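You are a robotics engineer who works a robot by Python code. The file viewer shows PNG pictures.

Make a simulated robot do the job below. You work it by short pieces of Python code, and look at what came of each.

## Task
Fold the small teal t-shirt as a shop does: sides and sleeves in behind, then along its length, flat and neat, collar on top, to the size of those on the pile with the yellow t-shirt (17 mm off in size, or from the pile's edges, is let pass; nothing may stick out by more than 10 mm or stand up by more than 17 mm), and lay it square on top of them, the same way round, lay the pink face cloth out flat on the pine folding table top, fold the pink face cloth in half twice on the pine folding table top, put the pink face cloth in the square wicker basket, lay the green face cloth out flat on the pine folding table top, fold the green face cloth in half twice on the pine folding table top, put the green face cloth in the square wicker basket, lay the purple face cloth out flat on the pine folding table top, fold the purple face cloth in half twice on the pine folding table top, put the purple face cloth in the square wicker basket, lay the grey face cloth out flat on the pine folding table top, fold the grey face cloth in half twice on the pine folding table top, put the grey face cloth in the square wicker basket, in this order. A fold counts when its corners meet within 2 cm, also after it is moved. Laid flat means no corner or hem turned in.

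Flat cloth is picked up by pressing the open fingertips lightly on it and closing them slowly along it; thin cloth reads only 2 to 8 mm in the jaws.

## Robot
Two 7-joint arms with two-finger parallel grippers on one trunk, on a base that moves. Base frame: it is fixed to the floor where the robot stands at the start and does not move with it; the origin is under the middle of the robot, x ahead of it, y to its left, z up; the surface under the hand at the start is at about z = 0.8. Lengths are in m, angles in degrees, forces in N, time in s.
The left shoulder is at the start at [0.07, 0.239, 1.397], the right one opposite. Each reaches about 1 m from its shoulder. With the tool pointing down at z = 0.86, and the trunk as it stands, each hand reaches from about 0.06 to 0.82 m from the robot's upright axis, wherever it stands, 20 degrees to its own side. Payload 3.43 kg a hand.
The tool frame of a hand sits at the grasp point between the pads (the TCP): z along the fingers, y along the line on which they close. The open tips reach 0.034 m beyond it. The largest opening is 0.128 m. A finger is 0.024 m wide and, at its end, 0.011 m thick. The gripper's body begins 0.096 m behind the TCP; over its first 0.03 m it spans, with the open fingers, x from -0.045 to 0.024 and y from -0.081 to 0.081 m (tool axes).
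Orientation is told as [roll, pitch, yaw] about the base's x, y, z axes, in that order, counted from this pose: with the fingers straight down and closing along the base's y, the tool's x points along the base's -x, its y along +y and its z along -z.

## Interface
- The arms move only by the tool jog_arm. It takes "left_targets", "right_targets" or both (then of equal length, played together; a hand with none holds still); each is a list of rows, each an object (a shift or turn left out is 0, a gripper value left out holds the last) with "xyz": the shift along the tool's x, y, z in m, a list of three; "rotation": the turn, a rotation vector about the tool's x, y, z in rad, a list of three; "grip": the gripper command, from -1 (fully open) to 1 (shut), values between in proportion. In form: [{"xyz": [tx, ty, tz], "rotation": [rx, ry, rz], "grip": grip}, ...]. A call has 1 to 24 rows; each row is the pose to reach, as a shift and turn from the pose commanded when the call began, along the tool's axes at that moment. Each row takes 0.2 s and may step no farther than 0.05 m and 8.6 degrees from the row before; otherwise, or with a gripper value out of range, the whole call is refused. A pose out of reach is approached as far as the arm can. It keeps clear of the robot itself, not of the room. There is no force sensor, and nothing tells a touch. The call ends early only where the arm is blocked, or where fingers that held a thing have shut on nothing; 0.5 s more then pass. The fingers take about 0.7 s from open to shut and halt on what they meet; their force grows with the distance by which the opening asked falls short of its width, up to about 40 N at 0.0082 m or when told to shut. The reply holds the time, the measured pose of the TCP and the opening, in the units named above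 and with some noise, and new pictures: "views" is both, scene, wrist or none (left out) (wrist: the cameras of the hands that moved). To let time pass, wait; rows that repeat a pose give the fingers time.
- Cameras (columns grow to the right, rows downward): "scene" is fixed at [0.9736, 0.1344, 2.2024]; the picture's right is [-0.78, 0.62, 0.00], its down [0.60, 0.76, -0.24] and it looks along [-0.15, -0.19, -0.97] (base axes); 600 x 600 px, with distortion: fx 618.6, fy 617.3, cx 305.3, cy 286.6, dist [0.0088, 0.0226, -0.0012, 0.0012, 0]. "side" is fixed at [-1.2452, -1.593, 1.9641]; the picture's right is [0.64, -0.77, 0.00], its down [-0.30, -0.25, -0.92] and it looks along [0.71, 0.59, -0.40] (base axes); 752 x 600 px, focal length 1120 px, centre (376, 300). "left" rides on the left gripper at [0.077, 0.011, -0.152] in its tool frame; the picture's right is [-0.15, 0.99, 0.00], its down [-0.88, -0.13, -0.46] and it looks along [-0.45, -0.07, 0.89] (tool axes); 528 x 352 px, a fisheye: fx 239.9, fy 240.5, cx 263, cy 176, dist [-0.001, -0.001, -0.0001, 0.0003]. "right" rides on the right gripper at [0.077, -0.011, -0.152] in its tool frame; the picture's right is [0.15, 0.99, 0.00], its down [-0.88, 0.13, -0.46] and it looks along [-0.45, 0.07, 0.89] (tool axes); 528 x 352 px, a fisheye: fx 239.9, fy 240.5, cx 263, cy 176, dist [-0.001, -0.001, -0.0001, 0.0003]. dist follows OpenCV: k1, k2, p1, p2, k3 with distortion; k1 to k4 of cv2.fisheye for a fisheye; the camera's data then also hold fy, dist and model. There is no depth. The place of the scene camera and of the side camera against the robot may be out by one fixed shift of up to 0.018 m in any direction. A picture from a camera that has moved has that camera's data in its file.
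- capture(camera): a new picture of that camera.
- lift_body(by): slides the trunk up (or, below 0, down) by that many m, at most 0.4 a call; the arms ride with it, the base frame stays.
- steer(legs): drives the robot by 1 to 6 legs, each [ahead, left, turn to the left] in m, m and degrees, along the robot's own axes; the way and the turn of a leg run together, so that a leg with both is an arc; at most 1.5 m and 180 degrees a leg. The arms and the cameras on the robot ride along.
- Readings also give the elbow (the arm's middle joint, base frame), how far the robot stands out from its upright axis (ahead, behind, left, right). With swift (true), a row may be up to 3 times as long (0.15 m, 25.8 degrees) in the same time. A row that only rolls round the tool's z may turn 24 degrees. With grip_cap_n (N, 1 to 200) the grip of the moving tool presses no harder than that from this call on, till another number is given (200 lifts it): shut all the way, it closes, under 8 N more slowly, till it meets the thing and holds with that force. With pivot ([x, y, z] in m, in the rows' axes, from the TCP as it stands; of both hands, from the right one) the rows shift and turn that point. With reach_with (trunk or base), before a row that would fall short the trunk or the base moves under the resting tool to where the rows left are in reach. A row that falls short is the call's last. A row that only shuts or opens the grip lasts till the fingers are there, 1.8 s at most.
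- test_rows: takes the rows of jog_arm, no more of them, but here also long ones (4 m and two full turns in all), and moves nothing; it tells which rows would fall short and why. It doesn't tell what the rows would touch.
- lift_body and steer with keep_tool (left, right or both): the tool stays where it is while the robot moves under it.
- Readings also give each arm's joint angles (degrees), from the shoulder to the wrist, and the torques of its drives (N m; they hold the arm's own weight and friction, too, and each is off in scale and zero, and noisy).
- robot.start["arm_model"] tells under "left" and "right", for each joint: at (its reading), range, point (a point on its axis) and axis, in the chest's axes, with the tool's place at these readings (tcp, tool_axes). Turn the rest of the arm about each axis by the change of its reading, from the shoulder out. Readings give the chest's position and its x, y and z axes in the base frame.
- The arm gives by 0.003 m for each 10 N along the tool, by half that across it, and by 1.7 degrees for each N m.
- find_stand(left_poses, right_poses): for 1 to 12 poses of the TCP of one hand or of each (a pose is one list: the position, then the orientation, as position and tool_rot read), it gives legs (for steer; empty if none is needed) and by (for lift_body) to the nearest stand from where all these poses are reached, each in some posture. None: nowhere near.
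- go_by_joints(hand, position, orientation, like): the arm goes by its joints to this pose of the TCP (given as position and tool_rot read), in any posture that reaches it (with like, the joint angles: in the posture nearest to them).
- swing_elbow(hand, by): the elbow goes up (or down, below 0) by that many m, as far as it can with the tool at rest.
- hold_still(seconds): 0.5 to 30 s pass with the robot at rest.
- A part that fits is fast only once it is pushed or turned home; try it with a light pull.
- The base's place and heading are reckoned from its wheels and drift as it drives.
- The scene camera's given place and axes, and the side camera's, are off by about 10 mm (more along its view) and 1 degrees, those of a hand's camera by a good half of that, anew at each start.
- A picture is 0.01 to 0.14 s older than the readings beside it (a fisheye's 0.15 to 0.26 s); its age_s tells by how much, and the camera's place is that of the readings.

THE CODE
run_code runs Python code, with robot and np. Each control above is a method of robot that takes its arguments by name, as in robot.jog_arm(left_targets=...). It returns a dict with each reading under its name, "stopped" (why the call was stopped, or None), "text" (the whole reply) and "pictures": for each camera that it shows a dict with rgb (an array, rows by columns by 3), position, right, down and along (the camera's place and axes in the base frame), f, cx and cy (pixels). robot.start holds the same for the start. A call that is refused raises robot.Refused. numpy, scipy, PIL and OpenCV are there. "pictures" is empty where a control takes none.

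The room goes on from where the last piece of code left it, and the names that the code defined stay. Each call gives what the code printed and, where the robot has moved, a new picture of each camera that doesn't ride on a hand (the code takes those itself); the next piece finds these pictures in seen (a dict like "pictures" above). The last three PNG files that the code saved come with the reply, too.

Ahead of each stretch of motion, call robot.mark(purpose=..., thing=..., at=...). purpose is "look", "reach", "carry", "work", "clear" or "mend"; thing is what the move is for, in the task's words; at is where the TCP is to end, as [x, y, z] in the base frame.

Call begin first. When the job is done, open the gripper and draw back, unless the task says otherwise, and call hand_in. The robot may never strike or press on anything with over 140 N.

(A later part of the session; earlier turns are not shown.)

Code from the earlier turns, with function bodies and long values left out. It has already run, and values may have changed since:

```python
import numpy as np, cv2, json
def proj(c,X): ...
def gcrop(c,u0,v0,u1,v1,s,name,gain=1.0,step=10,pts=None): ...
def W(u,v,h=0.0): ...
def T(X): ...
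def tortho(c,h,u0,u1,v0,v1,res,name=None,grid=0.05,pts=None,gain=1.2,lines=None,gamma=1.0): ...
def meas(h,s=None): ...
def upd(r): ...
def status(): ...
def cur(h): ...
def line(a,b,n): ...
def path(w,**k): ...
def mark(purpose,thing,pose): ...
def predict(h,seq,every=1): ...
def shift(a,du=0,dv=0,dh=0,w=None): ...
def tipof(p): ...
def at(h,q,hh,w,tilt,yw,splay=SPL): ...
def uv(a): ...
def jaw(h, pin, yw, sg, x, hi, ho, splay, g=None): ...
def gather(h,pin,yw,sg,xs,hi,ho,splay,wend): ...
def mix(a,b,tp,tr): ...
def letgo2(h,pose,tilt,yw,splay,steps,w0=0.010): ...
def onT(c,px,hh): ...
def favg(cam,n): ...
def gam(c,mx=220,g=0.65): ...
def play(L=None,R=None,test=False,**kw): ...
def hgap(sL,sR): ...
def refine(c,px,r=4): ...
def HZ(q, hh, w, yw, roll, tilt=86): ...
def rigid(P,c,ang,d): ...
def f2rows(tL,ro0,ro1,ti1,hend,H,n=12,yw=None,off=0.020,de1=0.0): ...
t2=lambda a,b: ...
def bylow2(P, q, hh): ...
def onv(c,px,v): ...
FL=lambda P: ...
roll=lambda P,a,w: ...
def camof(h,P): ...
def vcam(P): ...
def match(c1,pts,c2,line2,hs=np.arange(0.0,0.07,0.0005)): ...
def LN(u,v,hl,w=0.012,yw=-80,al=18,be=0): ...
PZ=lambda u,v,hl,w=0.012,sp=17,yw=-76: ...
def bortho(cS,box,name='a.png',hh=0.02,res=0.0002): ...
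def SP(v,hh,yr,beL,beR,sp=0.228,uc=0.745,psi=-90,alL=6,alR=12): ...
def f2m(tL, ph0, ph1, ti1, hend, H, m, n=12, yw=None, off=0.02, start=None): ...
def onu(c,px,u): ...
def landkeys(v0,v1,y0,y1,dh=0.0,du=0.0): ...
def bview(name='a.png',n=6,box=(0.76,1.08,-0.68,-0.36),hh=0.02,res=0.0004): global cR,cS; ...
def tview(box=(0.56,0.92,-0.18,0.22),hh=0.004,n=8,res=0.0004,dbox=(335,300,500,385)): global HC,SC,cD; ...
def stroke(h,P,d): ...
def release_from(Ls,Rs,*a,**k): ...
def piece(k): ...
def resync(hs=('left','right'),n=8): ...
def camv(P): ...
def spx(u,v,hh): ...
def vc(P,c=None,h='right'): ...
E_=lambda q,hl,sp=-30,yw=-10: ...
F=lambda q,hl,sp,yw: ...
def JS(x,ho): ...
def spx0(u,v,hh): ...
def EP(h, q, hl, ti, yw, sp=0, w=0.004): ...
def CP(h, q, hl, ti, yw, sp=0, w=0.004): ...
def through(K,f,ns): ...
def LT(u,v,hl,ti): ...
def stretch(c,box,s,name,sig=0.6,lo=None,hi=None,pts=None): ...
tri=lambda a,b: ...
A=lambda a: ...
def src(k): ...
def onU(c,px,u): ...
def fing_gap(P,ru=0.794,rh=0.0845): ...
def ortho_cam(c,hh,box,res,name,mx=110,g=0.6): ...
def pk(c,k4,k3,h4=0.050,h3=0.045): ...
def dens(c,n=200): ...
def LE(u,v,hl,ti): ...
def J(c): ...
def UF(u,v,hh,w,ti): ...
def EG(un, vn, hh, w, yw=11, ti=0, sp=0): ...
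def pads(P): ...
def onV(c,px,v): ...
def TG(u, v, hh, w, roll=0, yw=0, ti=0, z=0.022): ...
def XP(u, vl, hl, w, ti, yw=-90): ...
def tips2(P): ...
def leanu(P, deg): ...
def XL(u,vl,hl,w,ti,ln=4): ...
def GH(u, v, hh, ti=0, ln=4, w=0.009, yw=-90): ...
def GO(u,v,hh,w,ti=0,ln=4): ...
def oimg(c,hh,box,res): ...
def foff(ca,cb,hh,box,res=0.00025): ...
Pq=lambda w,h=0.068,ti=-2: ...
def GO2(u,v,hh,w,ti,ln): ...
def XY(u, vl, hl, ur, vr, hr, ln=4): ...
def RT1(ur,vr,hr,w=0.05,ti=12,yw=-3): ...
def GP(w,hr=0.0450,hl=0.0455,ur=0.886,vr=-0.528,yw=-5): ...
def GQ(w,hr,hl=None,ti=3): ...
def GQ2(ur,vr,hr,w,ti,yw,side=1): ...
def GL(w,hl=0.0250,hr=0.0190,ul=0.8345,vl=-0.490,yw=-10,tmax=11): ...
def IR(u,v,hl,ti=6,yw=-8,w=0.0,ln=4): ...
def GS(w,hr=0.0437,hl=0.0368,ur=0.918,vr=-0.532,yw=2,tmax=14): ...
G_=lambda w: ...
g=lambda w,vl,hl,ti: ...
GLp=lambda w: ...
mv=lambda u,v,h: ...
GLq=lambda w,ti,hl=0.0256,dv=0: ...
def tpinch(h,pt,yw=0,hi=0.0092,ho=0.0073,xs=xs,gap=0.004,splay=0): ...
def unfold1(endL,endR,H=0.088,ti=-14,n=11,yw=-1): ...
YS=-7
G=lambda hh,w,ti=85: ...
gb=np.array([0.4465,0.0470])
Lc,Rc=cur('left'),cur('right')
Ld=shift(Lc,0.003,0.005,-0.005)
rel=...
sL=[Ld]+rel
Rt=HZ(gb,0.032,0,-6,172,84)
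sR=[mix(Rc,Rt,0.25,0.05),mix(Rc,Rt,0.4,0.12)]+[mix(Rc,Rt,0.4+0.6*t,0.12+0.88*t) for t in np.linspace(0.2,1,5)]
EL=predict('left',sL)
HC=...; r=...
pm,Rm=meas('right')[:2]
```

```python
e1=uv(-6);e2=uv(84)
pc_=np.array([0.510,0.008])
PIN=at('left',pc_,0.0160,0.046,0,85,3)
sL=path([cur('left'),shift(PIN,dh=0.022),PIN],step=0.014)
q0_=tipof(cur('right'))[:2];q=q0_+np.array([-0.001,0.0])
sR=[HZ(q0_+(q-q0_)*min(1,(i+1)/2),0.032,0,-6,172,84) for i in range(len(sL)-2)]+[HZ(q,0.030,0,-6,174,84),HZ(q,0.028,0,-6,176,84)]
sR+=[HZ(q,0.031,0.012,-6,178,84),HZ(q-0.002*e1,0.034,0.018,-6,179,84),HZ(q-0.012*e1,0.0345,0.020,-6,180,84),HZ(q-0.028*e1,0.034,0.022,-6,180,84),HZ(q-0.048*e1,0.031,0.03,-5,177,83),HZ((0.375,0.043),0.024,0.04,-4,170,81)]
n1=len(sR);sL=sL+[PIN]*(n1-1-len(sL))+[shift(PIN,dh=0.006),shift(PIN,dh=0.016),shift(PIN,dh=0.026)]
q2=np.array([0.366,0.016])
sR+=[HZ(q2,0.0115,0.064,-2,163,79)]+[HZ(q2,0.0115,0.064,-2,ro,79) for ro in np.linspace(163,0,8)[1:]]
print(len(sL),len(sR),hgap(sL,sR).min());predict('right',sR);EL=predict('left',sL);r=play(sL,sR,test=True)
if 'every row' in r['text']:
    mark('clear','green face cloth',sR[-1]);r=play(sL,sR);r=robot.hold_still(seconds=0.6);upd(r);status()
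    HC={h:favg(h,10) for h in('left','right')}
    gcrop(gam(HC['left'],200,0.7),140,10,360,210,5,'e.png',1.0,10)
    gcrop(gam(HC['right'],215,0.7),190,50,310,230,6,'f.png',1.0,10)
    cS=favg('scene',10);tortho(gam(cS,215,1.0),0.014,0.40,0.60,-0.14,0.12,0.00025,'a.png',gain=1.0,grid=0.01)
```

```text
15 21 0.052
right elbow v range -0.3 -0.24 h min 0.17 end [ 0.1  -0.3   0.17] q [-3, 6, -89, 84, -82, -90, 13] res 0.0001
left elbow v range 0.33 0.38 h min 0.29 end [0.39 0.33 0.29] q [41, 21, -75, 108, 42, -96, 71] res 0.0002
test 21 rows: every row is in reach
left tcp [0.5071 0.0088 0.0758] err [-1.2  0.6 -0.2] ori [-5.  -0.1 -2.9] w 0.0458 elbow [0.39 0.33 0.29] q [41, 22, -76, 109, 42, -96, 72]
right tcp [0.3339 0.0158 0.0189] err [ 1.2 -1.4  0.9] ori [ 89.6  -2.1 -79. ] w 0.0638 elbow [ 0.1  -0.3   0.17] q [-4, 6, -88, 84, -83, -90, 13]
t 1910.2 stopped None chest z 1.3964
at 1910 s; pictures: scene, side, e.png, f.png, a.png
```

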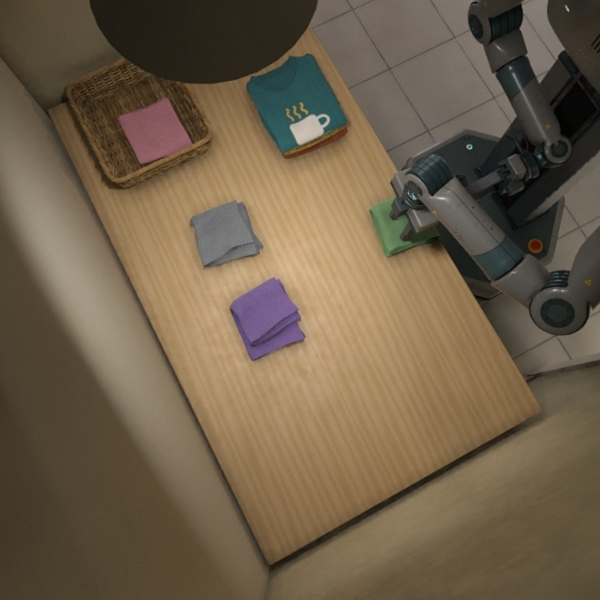

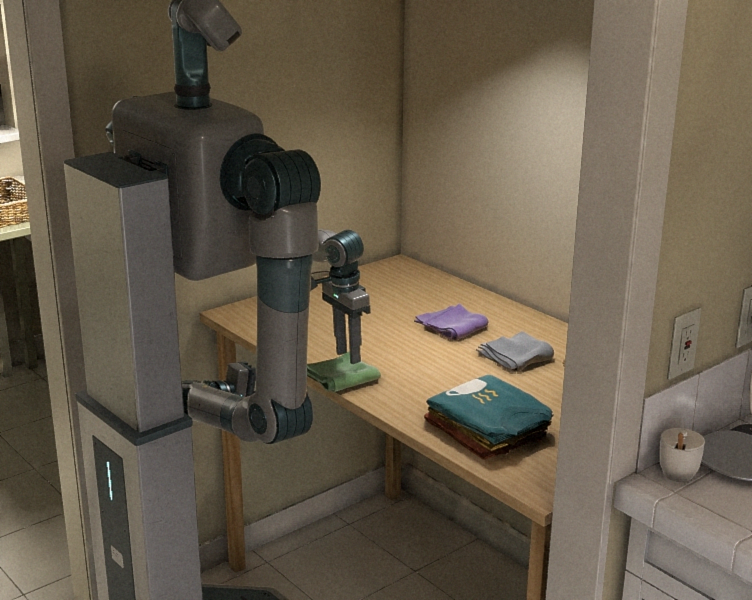

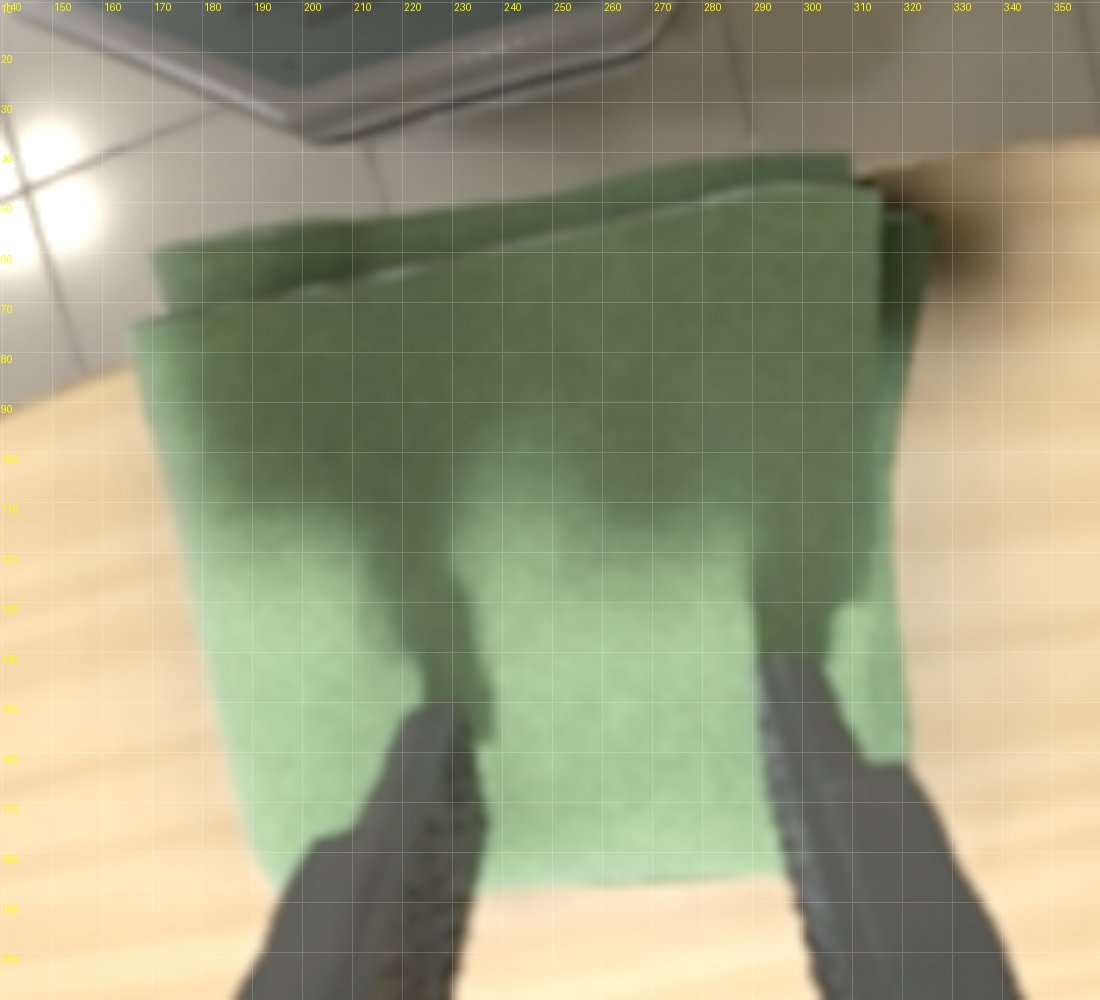

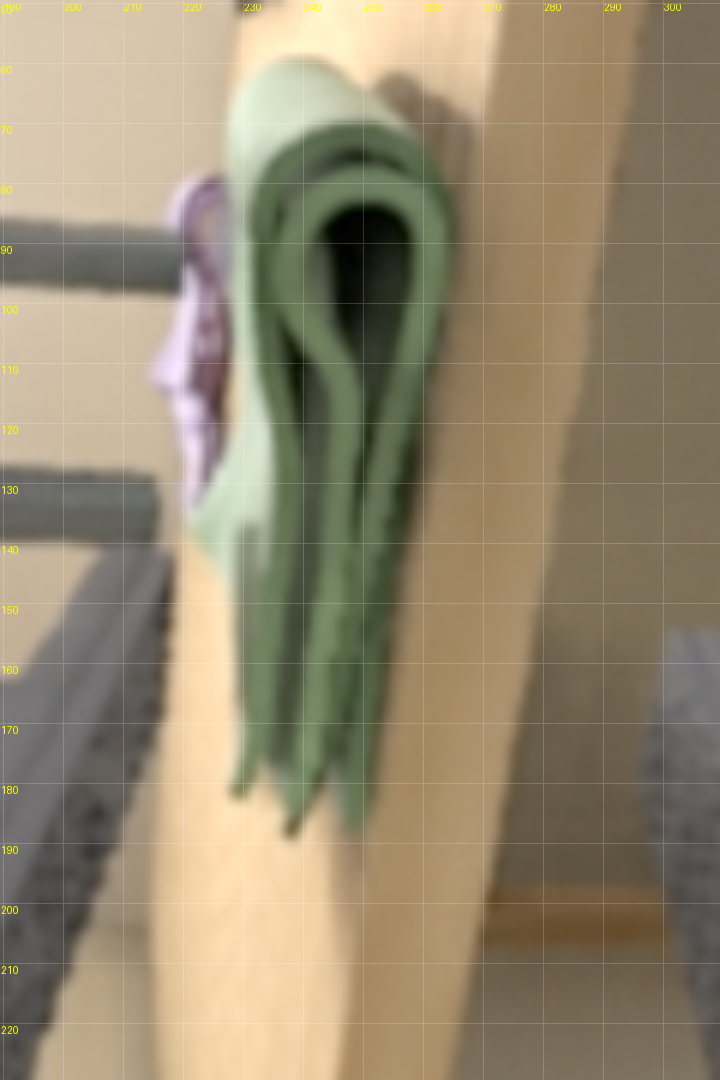

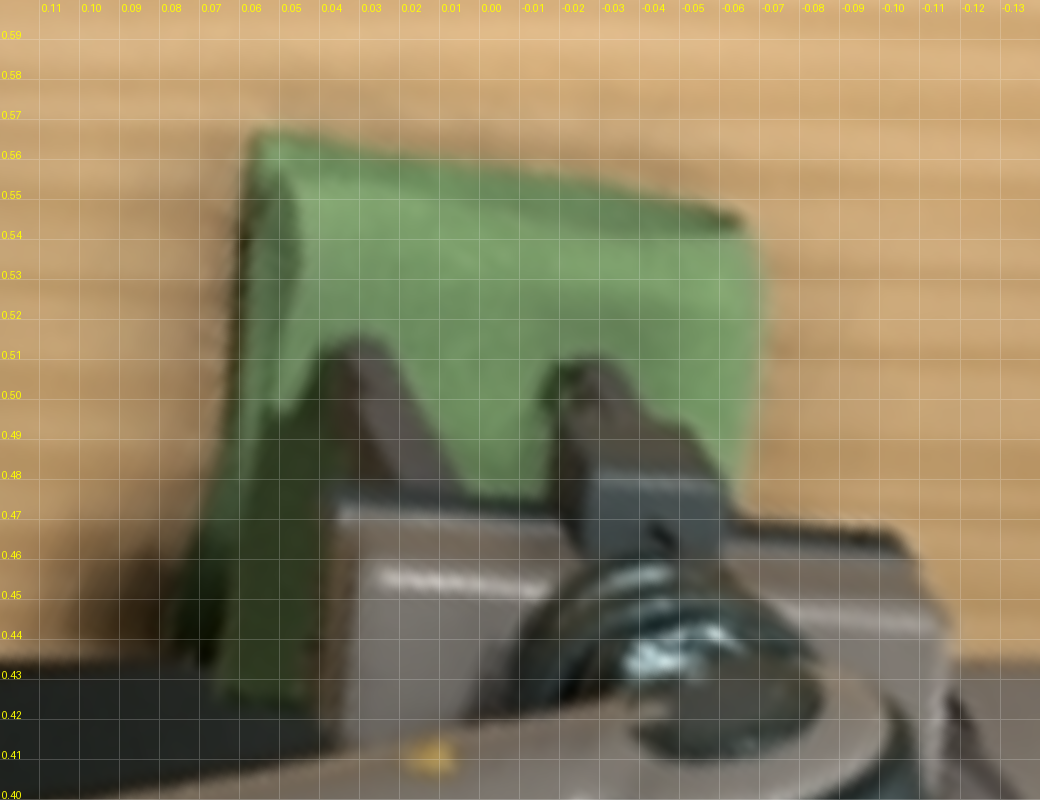

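```python
print('k4',t2((316.5,48),(229,182)),'k3',t2((309.7,40),(240,181)),'k2',t2((327,54),(238,189)),'k1',t2((314,45),(249,187.5)))
for nm,px,hh in (('tube near inner',(170,60),0.016),('tube near outer',(165.5,75),0.016),('outer hem',(260,54),0.022),('outer hem',(220,64),0.022),('inner hem',(260,46),0.014),('inner hem',(220,52.5),0.014),('table',(160,84),0.0013),('table',(335,41),0.0013)): print(nm,onT(HC['left'],px,hh).round(4))
gcrop(gam(HC['right'],170,0.7),218,155,268,200,18,'f.png',1.0,5);gcrop(gam(HC['left'],120,0.7),290,28,340,70,18,'e.png',1.0,5)
```

```text
k4 (array([0.4337, 0.0685, 0.0247]), [0.0015, 0.0015]) k3 (array([0.4271, 0.0651, 0.0136]), [0.0031, 0.0031]) k2 (array([0.4404, 0.0799, 0.0124]), [0.0007, 0.0007]) k1 (array([0.4314, 0.0725, 0.0014]), [0.0008, 0.0008])
tube near inner [ 0.4115 -0.0488  0.016 ]
tube near outer [ 0.4226 -0.057   0.016 ]
outer hem [0.4291 0.0254 0.022 ]
outer hem [ 0.4287 -0.0073  0.022 ]
inner hem [0.4227 0.0269 0.014 ]
inner hem [ 0.4193 -0.006   0.014 ]
table [ 0.4287 -0.0714  0.0013]
table [0.4301 0.0931 0.0013]
at 1910 s; pictures: f.png, e.png
```

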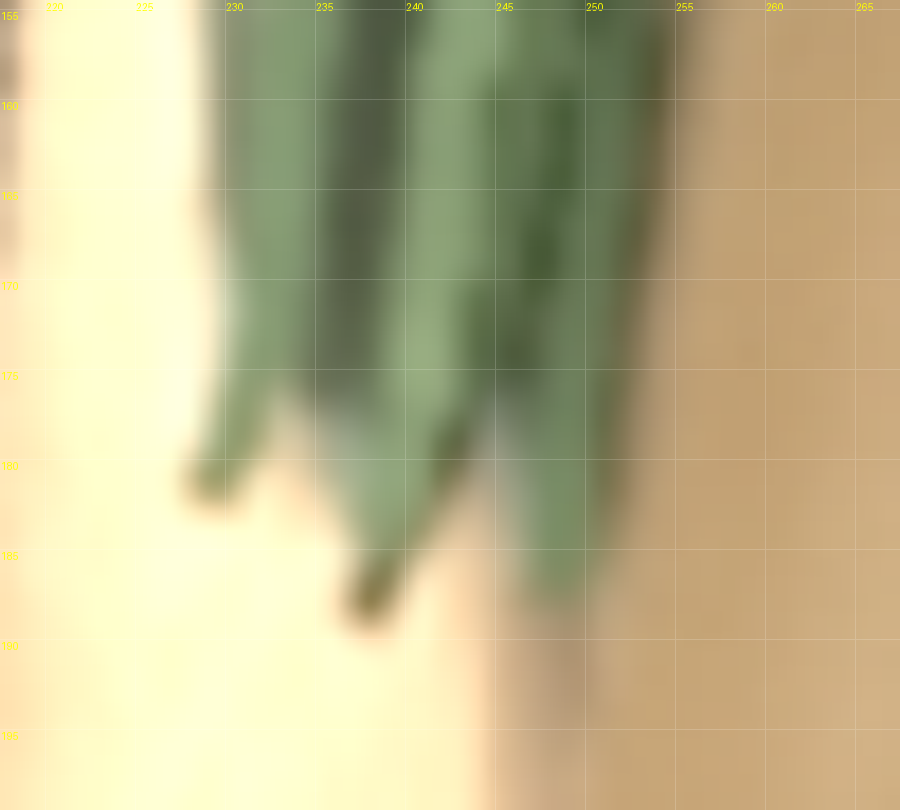

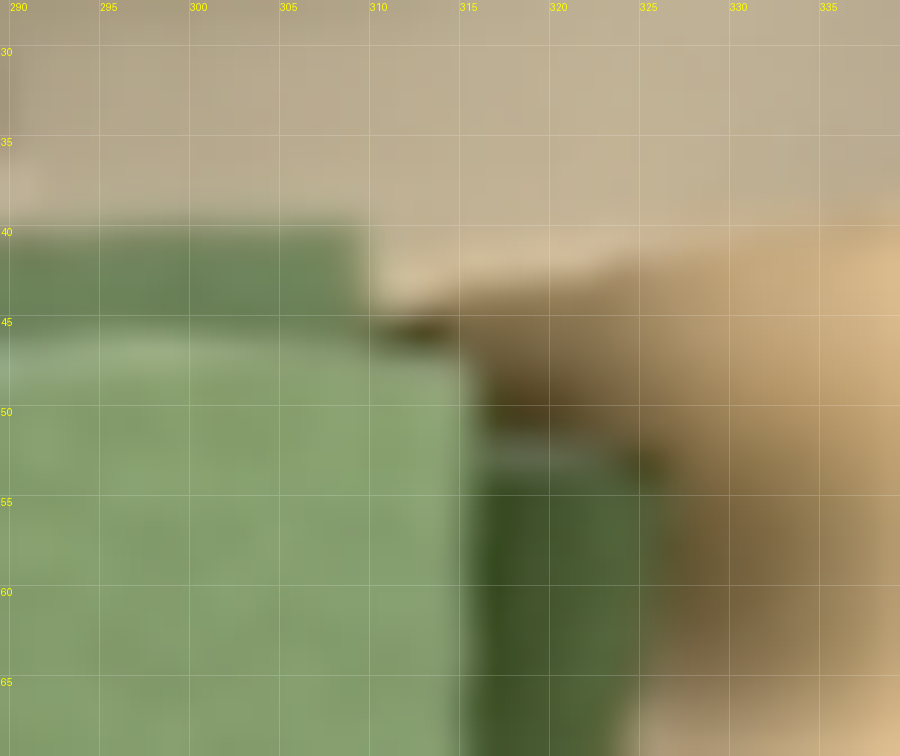

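```python
for y_ in (70,90,110,130):
    print(y_,[ (x_,onT(HC['left'],(x_,y_),h_).round(4).tolist()) for x_,h_ in((314,0.022),(316,0.016),(318,0.010))])
gcrop(gam(HC['left'],140,0.7),285,35,345,170,8,'e.png',1.0,10)
ortho_cam(HC['left'],0.014,(0.41,0.56,0.02,0.10),0.00016,'c.png',140,0.7);print(T(HC['left']['position']))
```

```text
70 [(314, [0.4508, 0.0649, 0.022]), (316, [0.4519, 0.0677, 0.016]), (318, [0.453, 0.0707, 0.01])]
90 [(314, [0.4674, 0.0618, 0.022]), (316, [0.469, 0.0646, 0.016]), (318, [0.4706, 0.0675, 0.01])]
110 [(314, [0.4845, 0.0589, 0.022]), (316, [0.4867, 0.0617, 0.016]), (318, [0.4889, 0.0645, 0.01])]
130 [(314, [0.5024, 0.0561, 0.022]), (316, [0.5052, 0.0588, 0.016]), (318, [0.508, 0.0616, 0.01])]
[0.4249021  0.02732184 0.21800601]
at 1910 s; pictures: e.png, c.png
```

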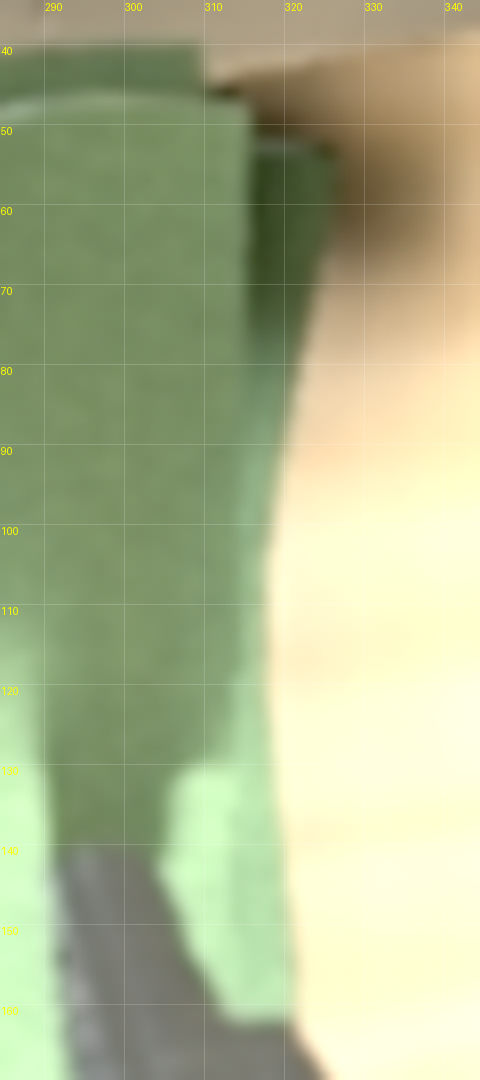

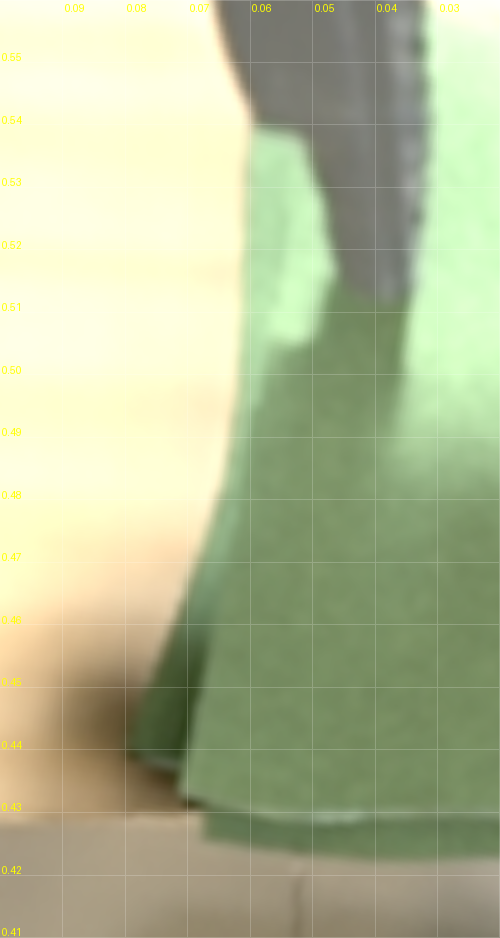

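```python
xs2=np.array([0.036,0.030,0.025,0.020,0.015,0.011])
hi=0.0178;ho=np.array([0.0133,0.0133,0.0133,0.0136,0.0145,0.0153])
pinG=np.array([0.4635,0.0385])
st,rows=gather('left',pinG,83,1,xs2,hi,ho,3,0.005)
print(tips2(st),tips2(rows[3]))
sL=path([cur('left'),shift(st,dh=0.024),shift(st,dh=0.007)],step=0.02)+[st]+rows+[rows[-1]]
sL+=[shift(sL[-1],dh=0.004),shift(sL[-1],dh=0.012),shift(sL[-1],0,-0.001,0.020)]
EL=predict('left',sL);g_=hgap(sL,[cur('right')]).min();print(g_)
if g_>0.025 and EL[:,1].max()<0.475:
    mark('mend','green face cloth',rows[-1]);r=play(sL,None,grip_cap_n=10);status()
    HC={h:favg(h,10) for h in('left','right')}
    gcrop(gam(HC['left'],150,0.7),200,50,330,200,7,'e.png',1.0,10)
    gcrop(gam(HC['right'],200,0.7),180,50,300,230,6,'f.png',1.0,10)
```

```text
[[0.4679, 0.074, 0.0133], [0.4635, 0.0385, 0.0178]] [[0.4653, 0.053, 0.0145], [0.4635, 0.0385, 0.0178]]
left elbow v range 0.34 0.42 h min 0.29 end [0.33 0.42 0.3 ] q [34, 34, -72, 117, 46, -81, 66] res 0.0002
0.073
left tcp [0.4621 0.0488 0.0704] err [-0.9  1.   0.1] ori [ -6.2 -13.3  -1.4] w 0.0055 elbow [0.34 0.42 0.3 ] q [34, 34, -72, 118, 46, -82, 67]
right tcp [0.3339 0.0162 0.0189] err [ 1.3 -1.   0.9] ori [ 89.6  -2.1 -79. ] w 0.0638 elbow [ 0.1  -0.3   0.17] q [-4, 6, -88, 84, -83, -90, 13]
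t 1914.3 stopped None chest z 1.3958
at 1914 s; pictures: scene, side, e.png, f.png
```

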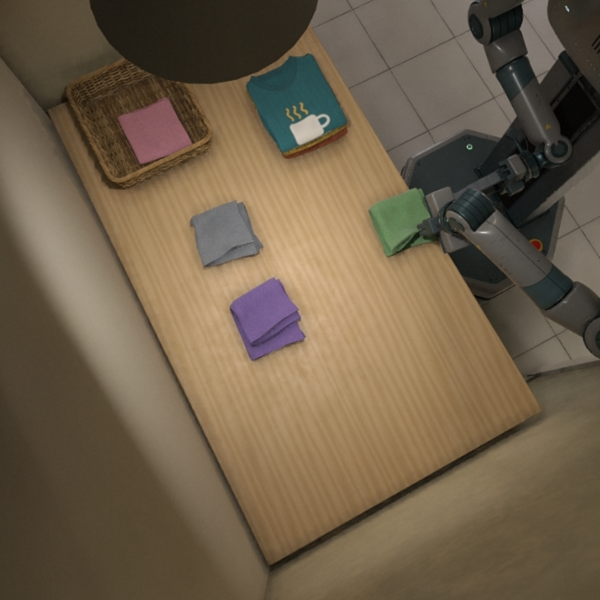

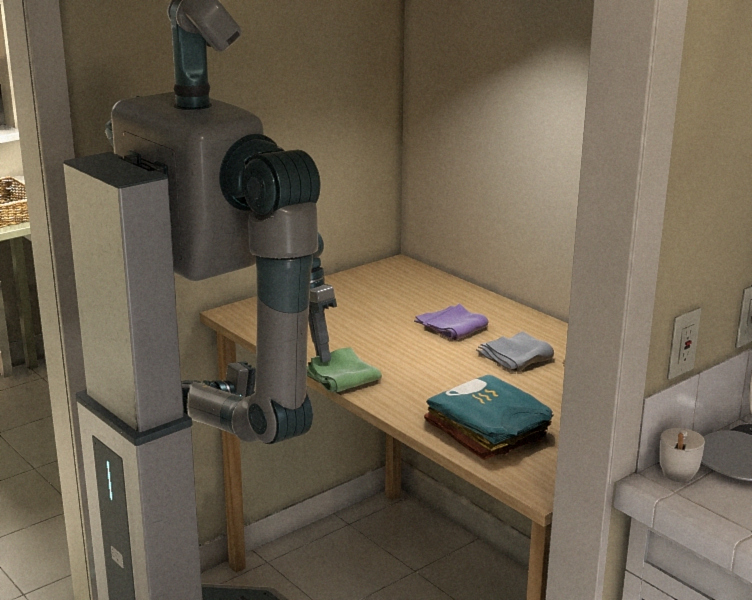

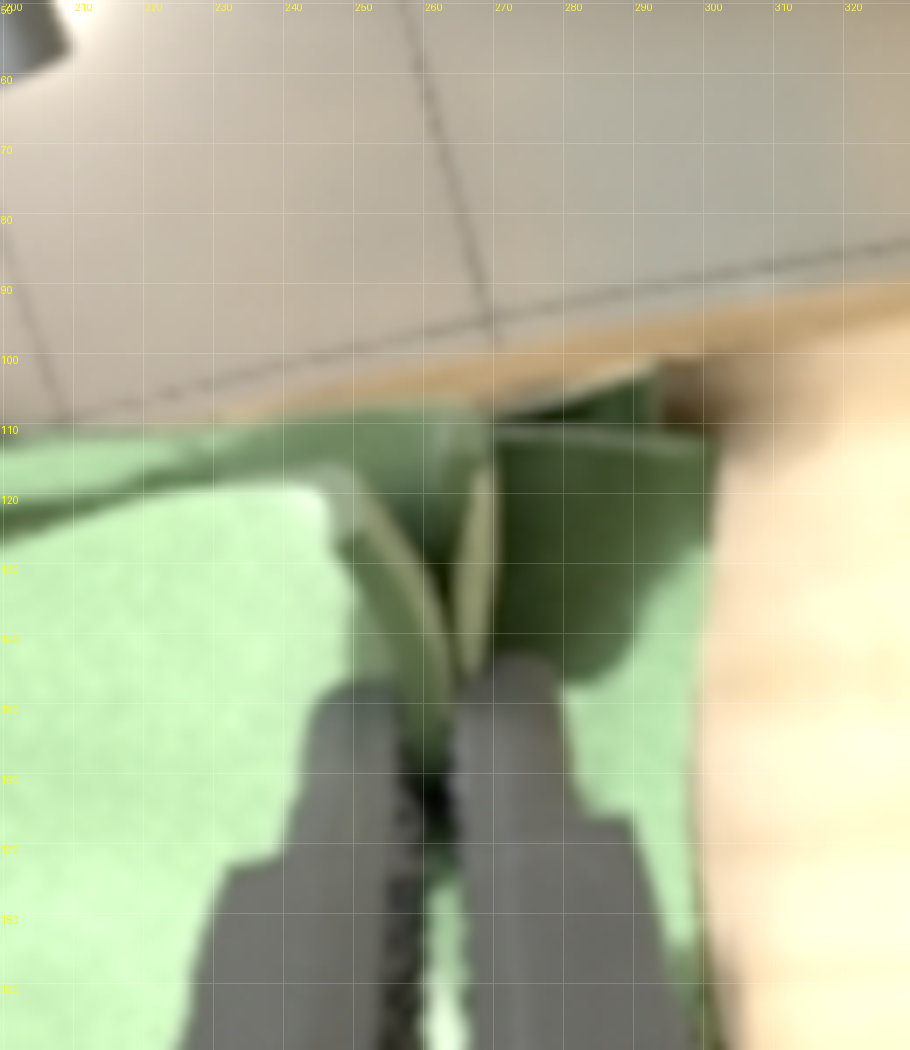

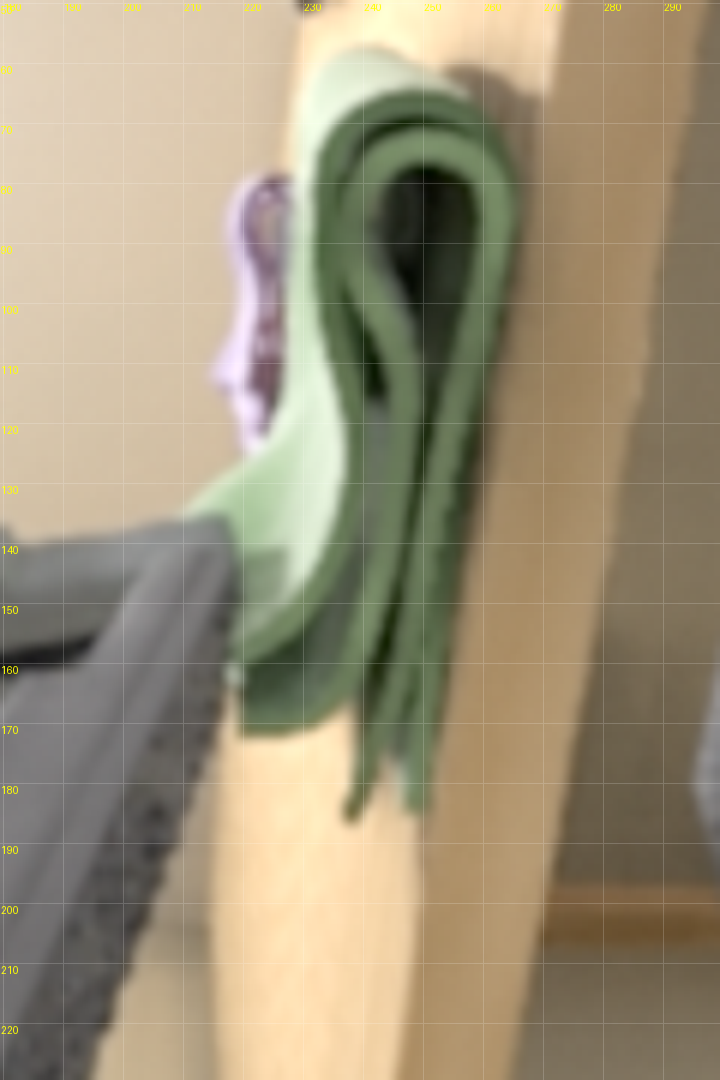

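```python
P0=cur('left');tL0=tipof(P0);print(tL0)
mvL=lambda du,dv,h:shift(P0,du,dv,h-tL0[2])
sL=[mvL(0.001,0.001,0.046),mvL(0.003,0.004,0.056),mvL(0.006,0.009,0.059),mvL(0.008,0.013,0.055)]
r=play(sL,None,grip_cap_n=10);status()
HC={h:favg(h,10) for h in('left','right')}
gcrop(gam(HC['left'],150,0.7),200,50,330,200,7,'e.png',1.0,10)
gcrop(gam(HC['right'],200,0.7),180,50,300,230,6,'f.png',1.0,10)
```

```text
[0.4637967  0.03991643 0.03723182]
left tcp [0.4707 0.0621 0.0881] err [-0.3  1.3  0. ] ori [ -6.2 -13.3  -1.3] w 0.0055 elbow [0.34 0.43 0.31] q [36, 36, -71, 120, 48, -83, 66]
right tcp [0.334  0.0162 0.0189] err [ 1.4 -1.   0.9] ori [ 89.6  -2.1 -79. ] w 0.0638 elbow [ 0.1  -0.3   0.17] q [-4, 6, -88, 84, -83, -90, 13]
t 1915.6 stopped None chest z 1.3958
at 1916 s; pictures: scene, side, e.png, f.png
```

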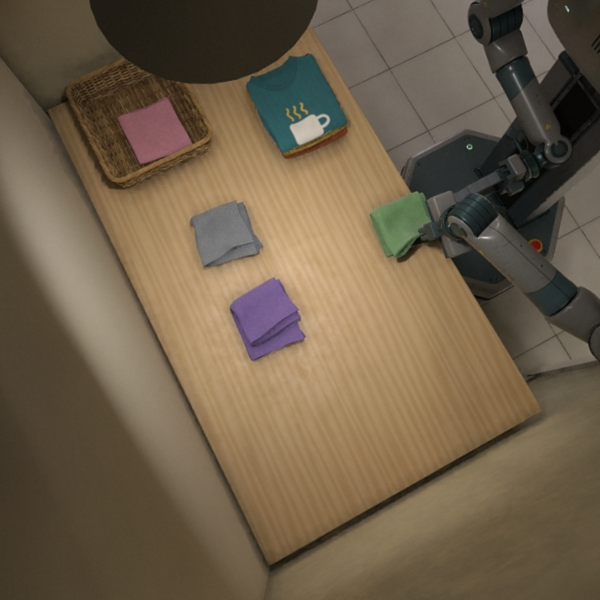

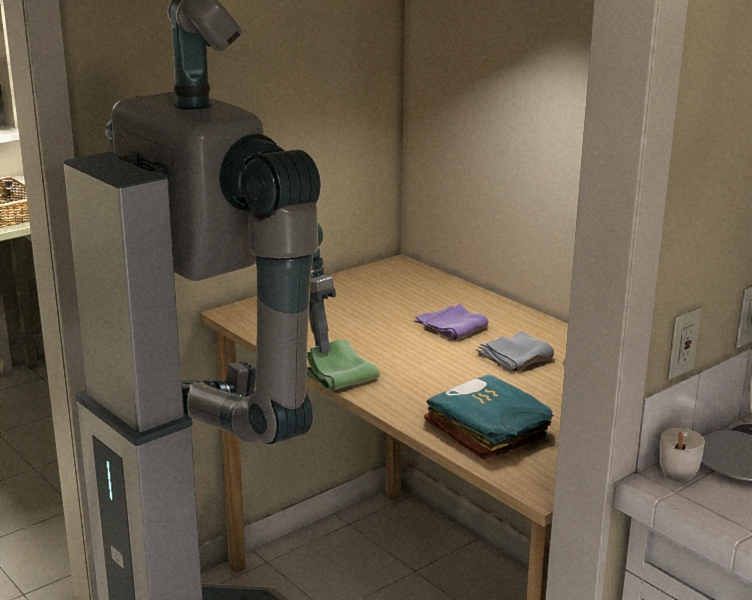

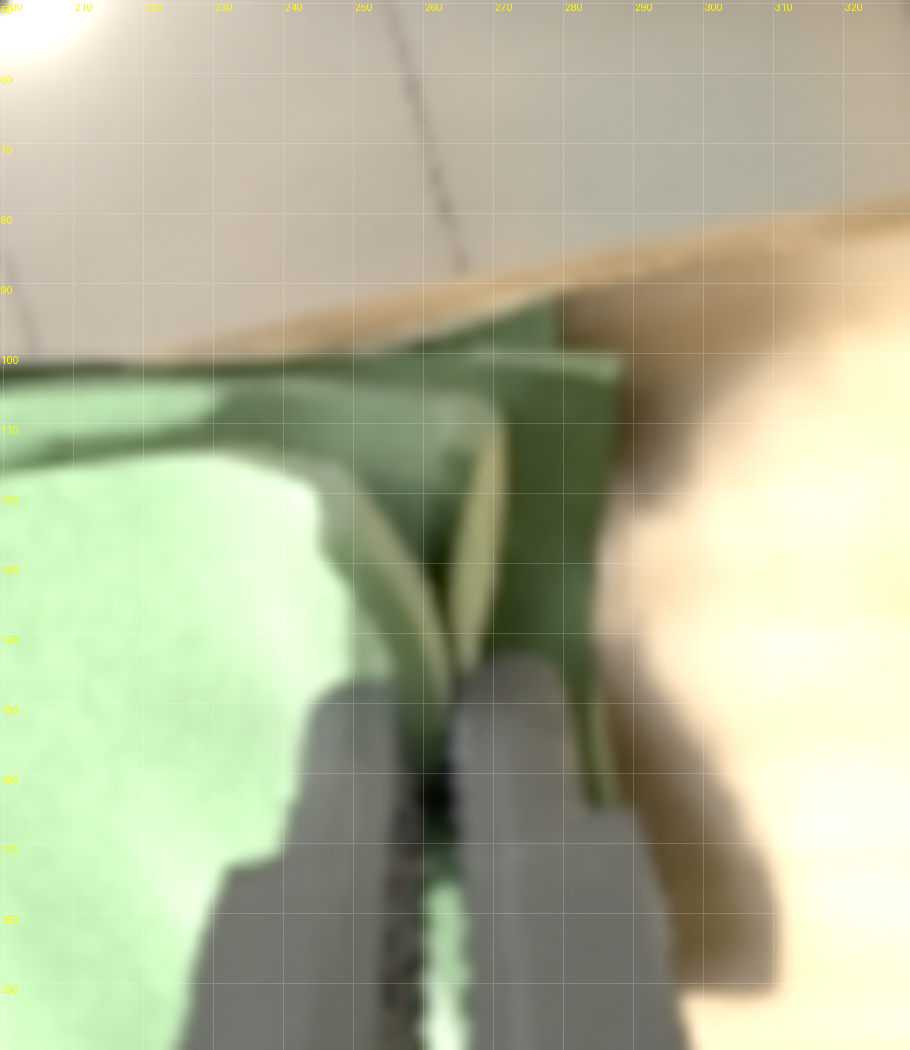

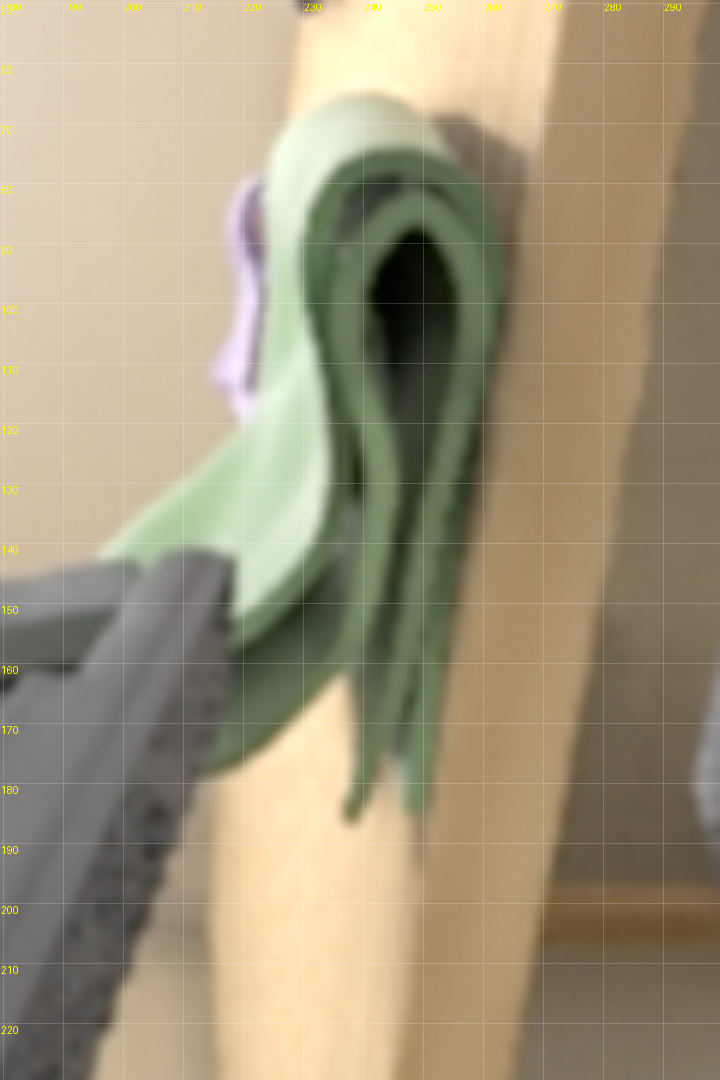

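```python
sL=[mvL(0.008,0.0145,0.048),mvL(0.008,0.0155,0.037),mvL(0.008,0.016,0.026),mvL(0.008,0.016,0.0195)]
r=play(sL,None,grip_cap_n=10);status()
HC={h:favg(h,10) for h in('left','right')}
gcrop(gam(HC['left'],150,0.7),200,50,330,200,7,'e.png',1.0,10)
gcrop(gam(HC['right'],200,0.7),180,50,300,230,6,'f.png',1.0,10)
```

```text
left tcp [0.4699 0.0649 0.0529] err [-1.1  1.1  0.3] ori [ -6.2 -13.3  -1.3] w 0.0055 elbow [0.33 0.43 0.3 ] q [33, 36, -72, 115, 46, -79, 63]
right tcp [0.3339 0.0162 0.0189] err [ 1.3 -1.   0.9] ori [ 89.6  -2.1 -79. ] w 0.0638 elbow [ 0.1  -0.3   0.17] q [-4, 6, -88, 84, -83, -90, 13]
t 1916.9 stopped None chest z 1.3959
at 1917 s; pictures: scene, side, e.png, f.png
```

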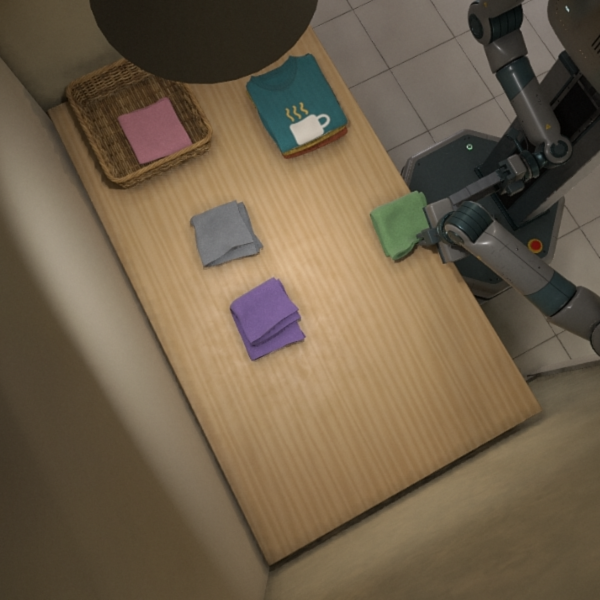

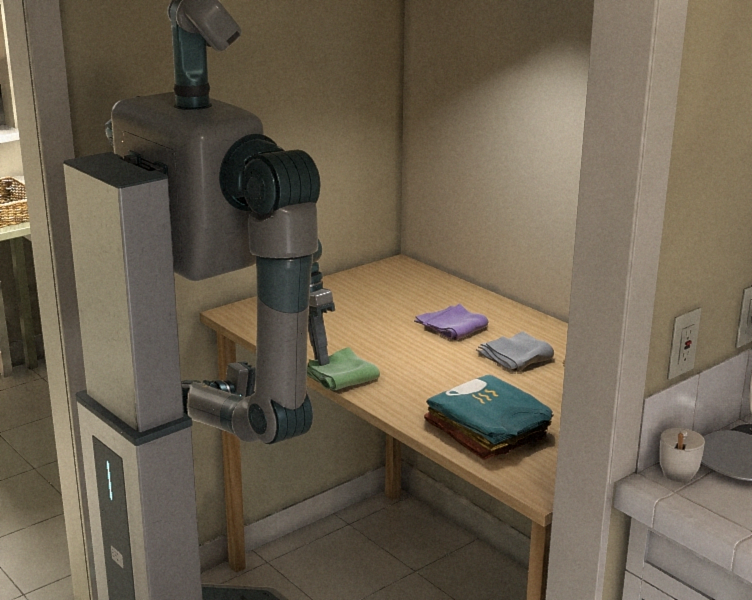

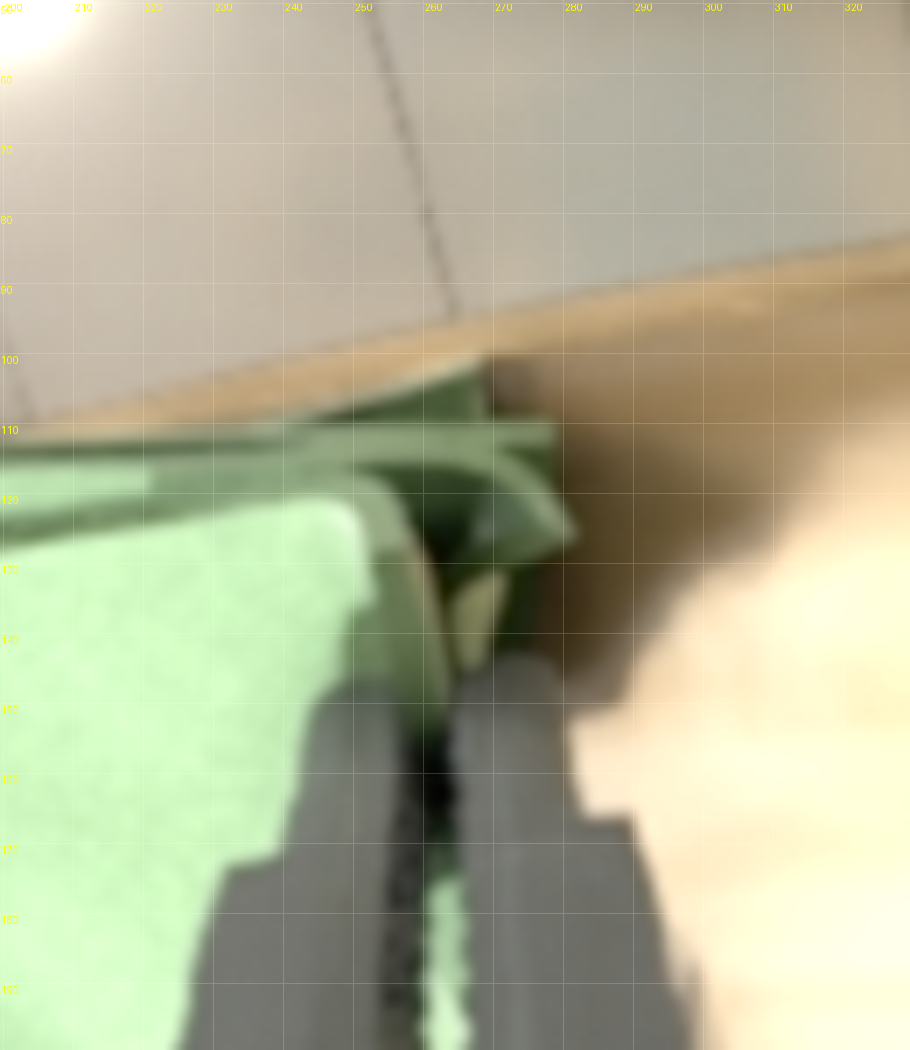

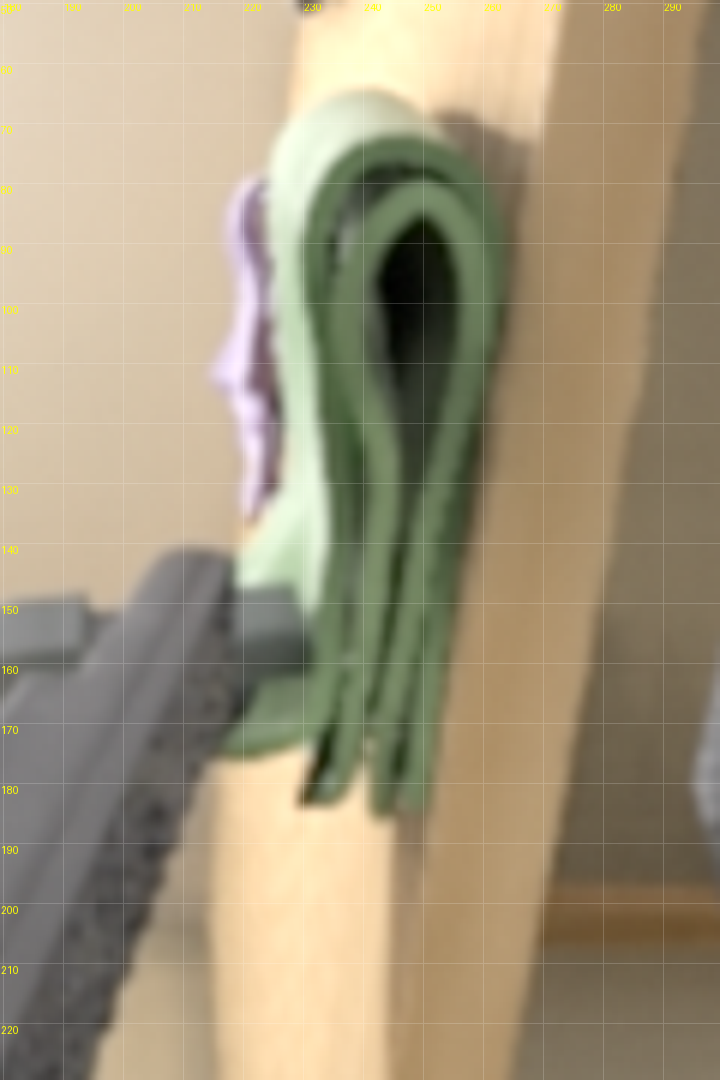

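```python
P1=mvL(0.005,0.016,0.0185);tt=tips2((P1[0],P1[1],0.0055));pinn=np.array(tt[1][:2]);print(tt)
jw=lambda x,hi_,ho_:jaw('left',pinn,83,1,x,hi_,ho_,3)
sL=[P1,jw(0.014,0.019,0.017),jw(0.024,0.019,0.0175),jw(0.036,0.019,0.0185),jw(0.046,0.020,0.020)]
H1=at('left',(0.505,0.02),0.044,0.046,0,85,3)
sL+=[shift(sL[-1],dh=0.008),shift(sL[-1],0.004,-0.004,0.024)]+line(shift(sL[-1],0.004,-0.004,0.024),H1,3)
EL=predict('left',sL)
mark('clear','green face cloth',sL[-1]);r=play(sL,None,grip_cap_n=10);r=robot.hold_still(seconds=0.5);upd(r);status()
HC={h:favg(h,12) for h in('left','right')}
gcrop(gam(HC['left'],150,0.7),150,25,340,200,6,'e.png',1.0,10)
gcrop(gam(HC['right'],200,0.7),200,60,280,200,8,'f.png',1.0,10)
```

```text
[[0.4691, 0.0586, 0.0179], [0.4685, 0.0533, 0.0191]]
left elbow v range 0.34 0.43 h min 0.29 end [0.39 0.34 0.29] q [40, 23, -75, 109, 42, -96, 71] res 0.0001
left tcp [0.5022 0.0209 0.0778] err [-1.1  0.8 -0.2] ori [-4.6 -0.3 -2.8] w 0.0455 elbow [0.39 0.34 0.29] q [40, 23, -74, 110, 42, -97, 71]
right tcp [0.334  0.0158 0.0189] err [ 1.3 -1.4  0.9] ori [ 89.6  -2.1 -79. ] w 0.0638 elbow [ 0.1  -0.3   0.17] q [-4, 6, -88, 84, -83, -90, 13]
t 1919.9 stopped None chest z 1.3962
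at 1920 s; pictures: scene, side, e.png, f.png
```

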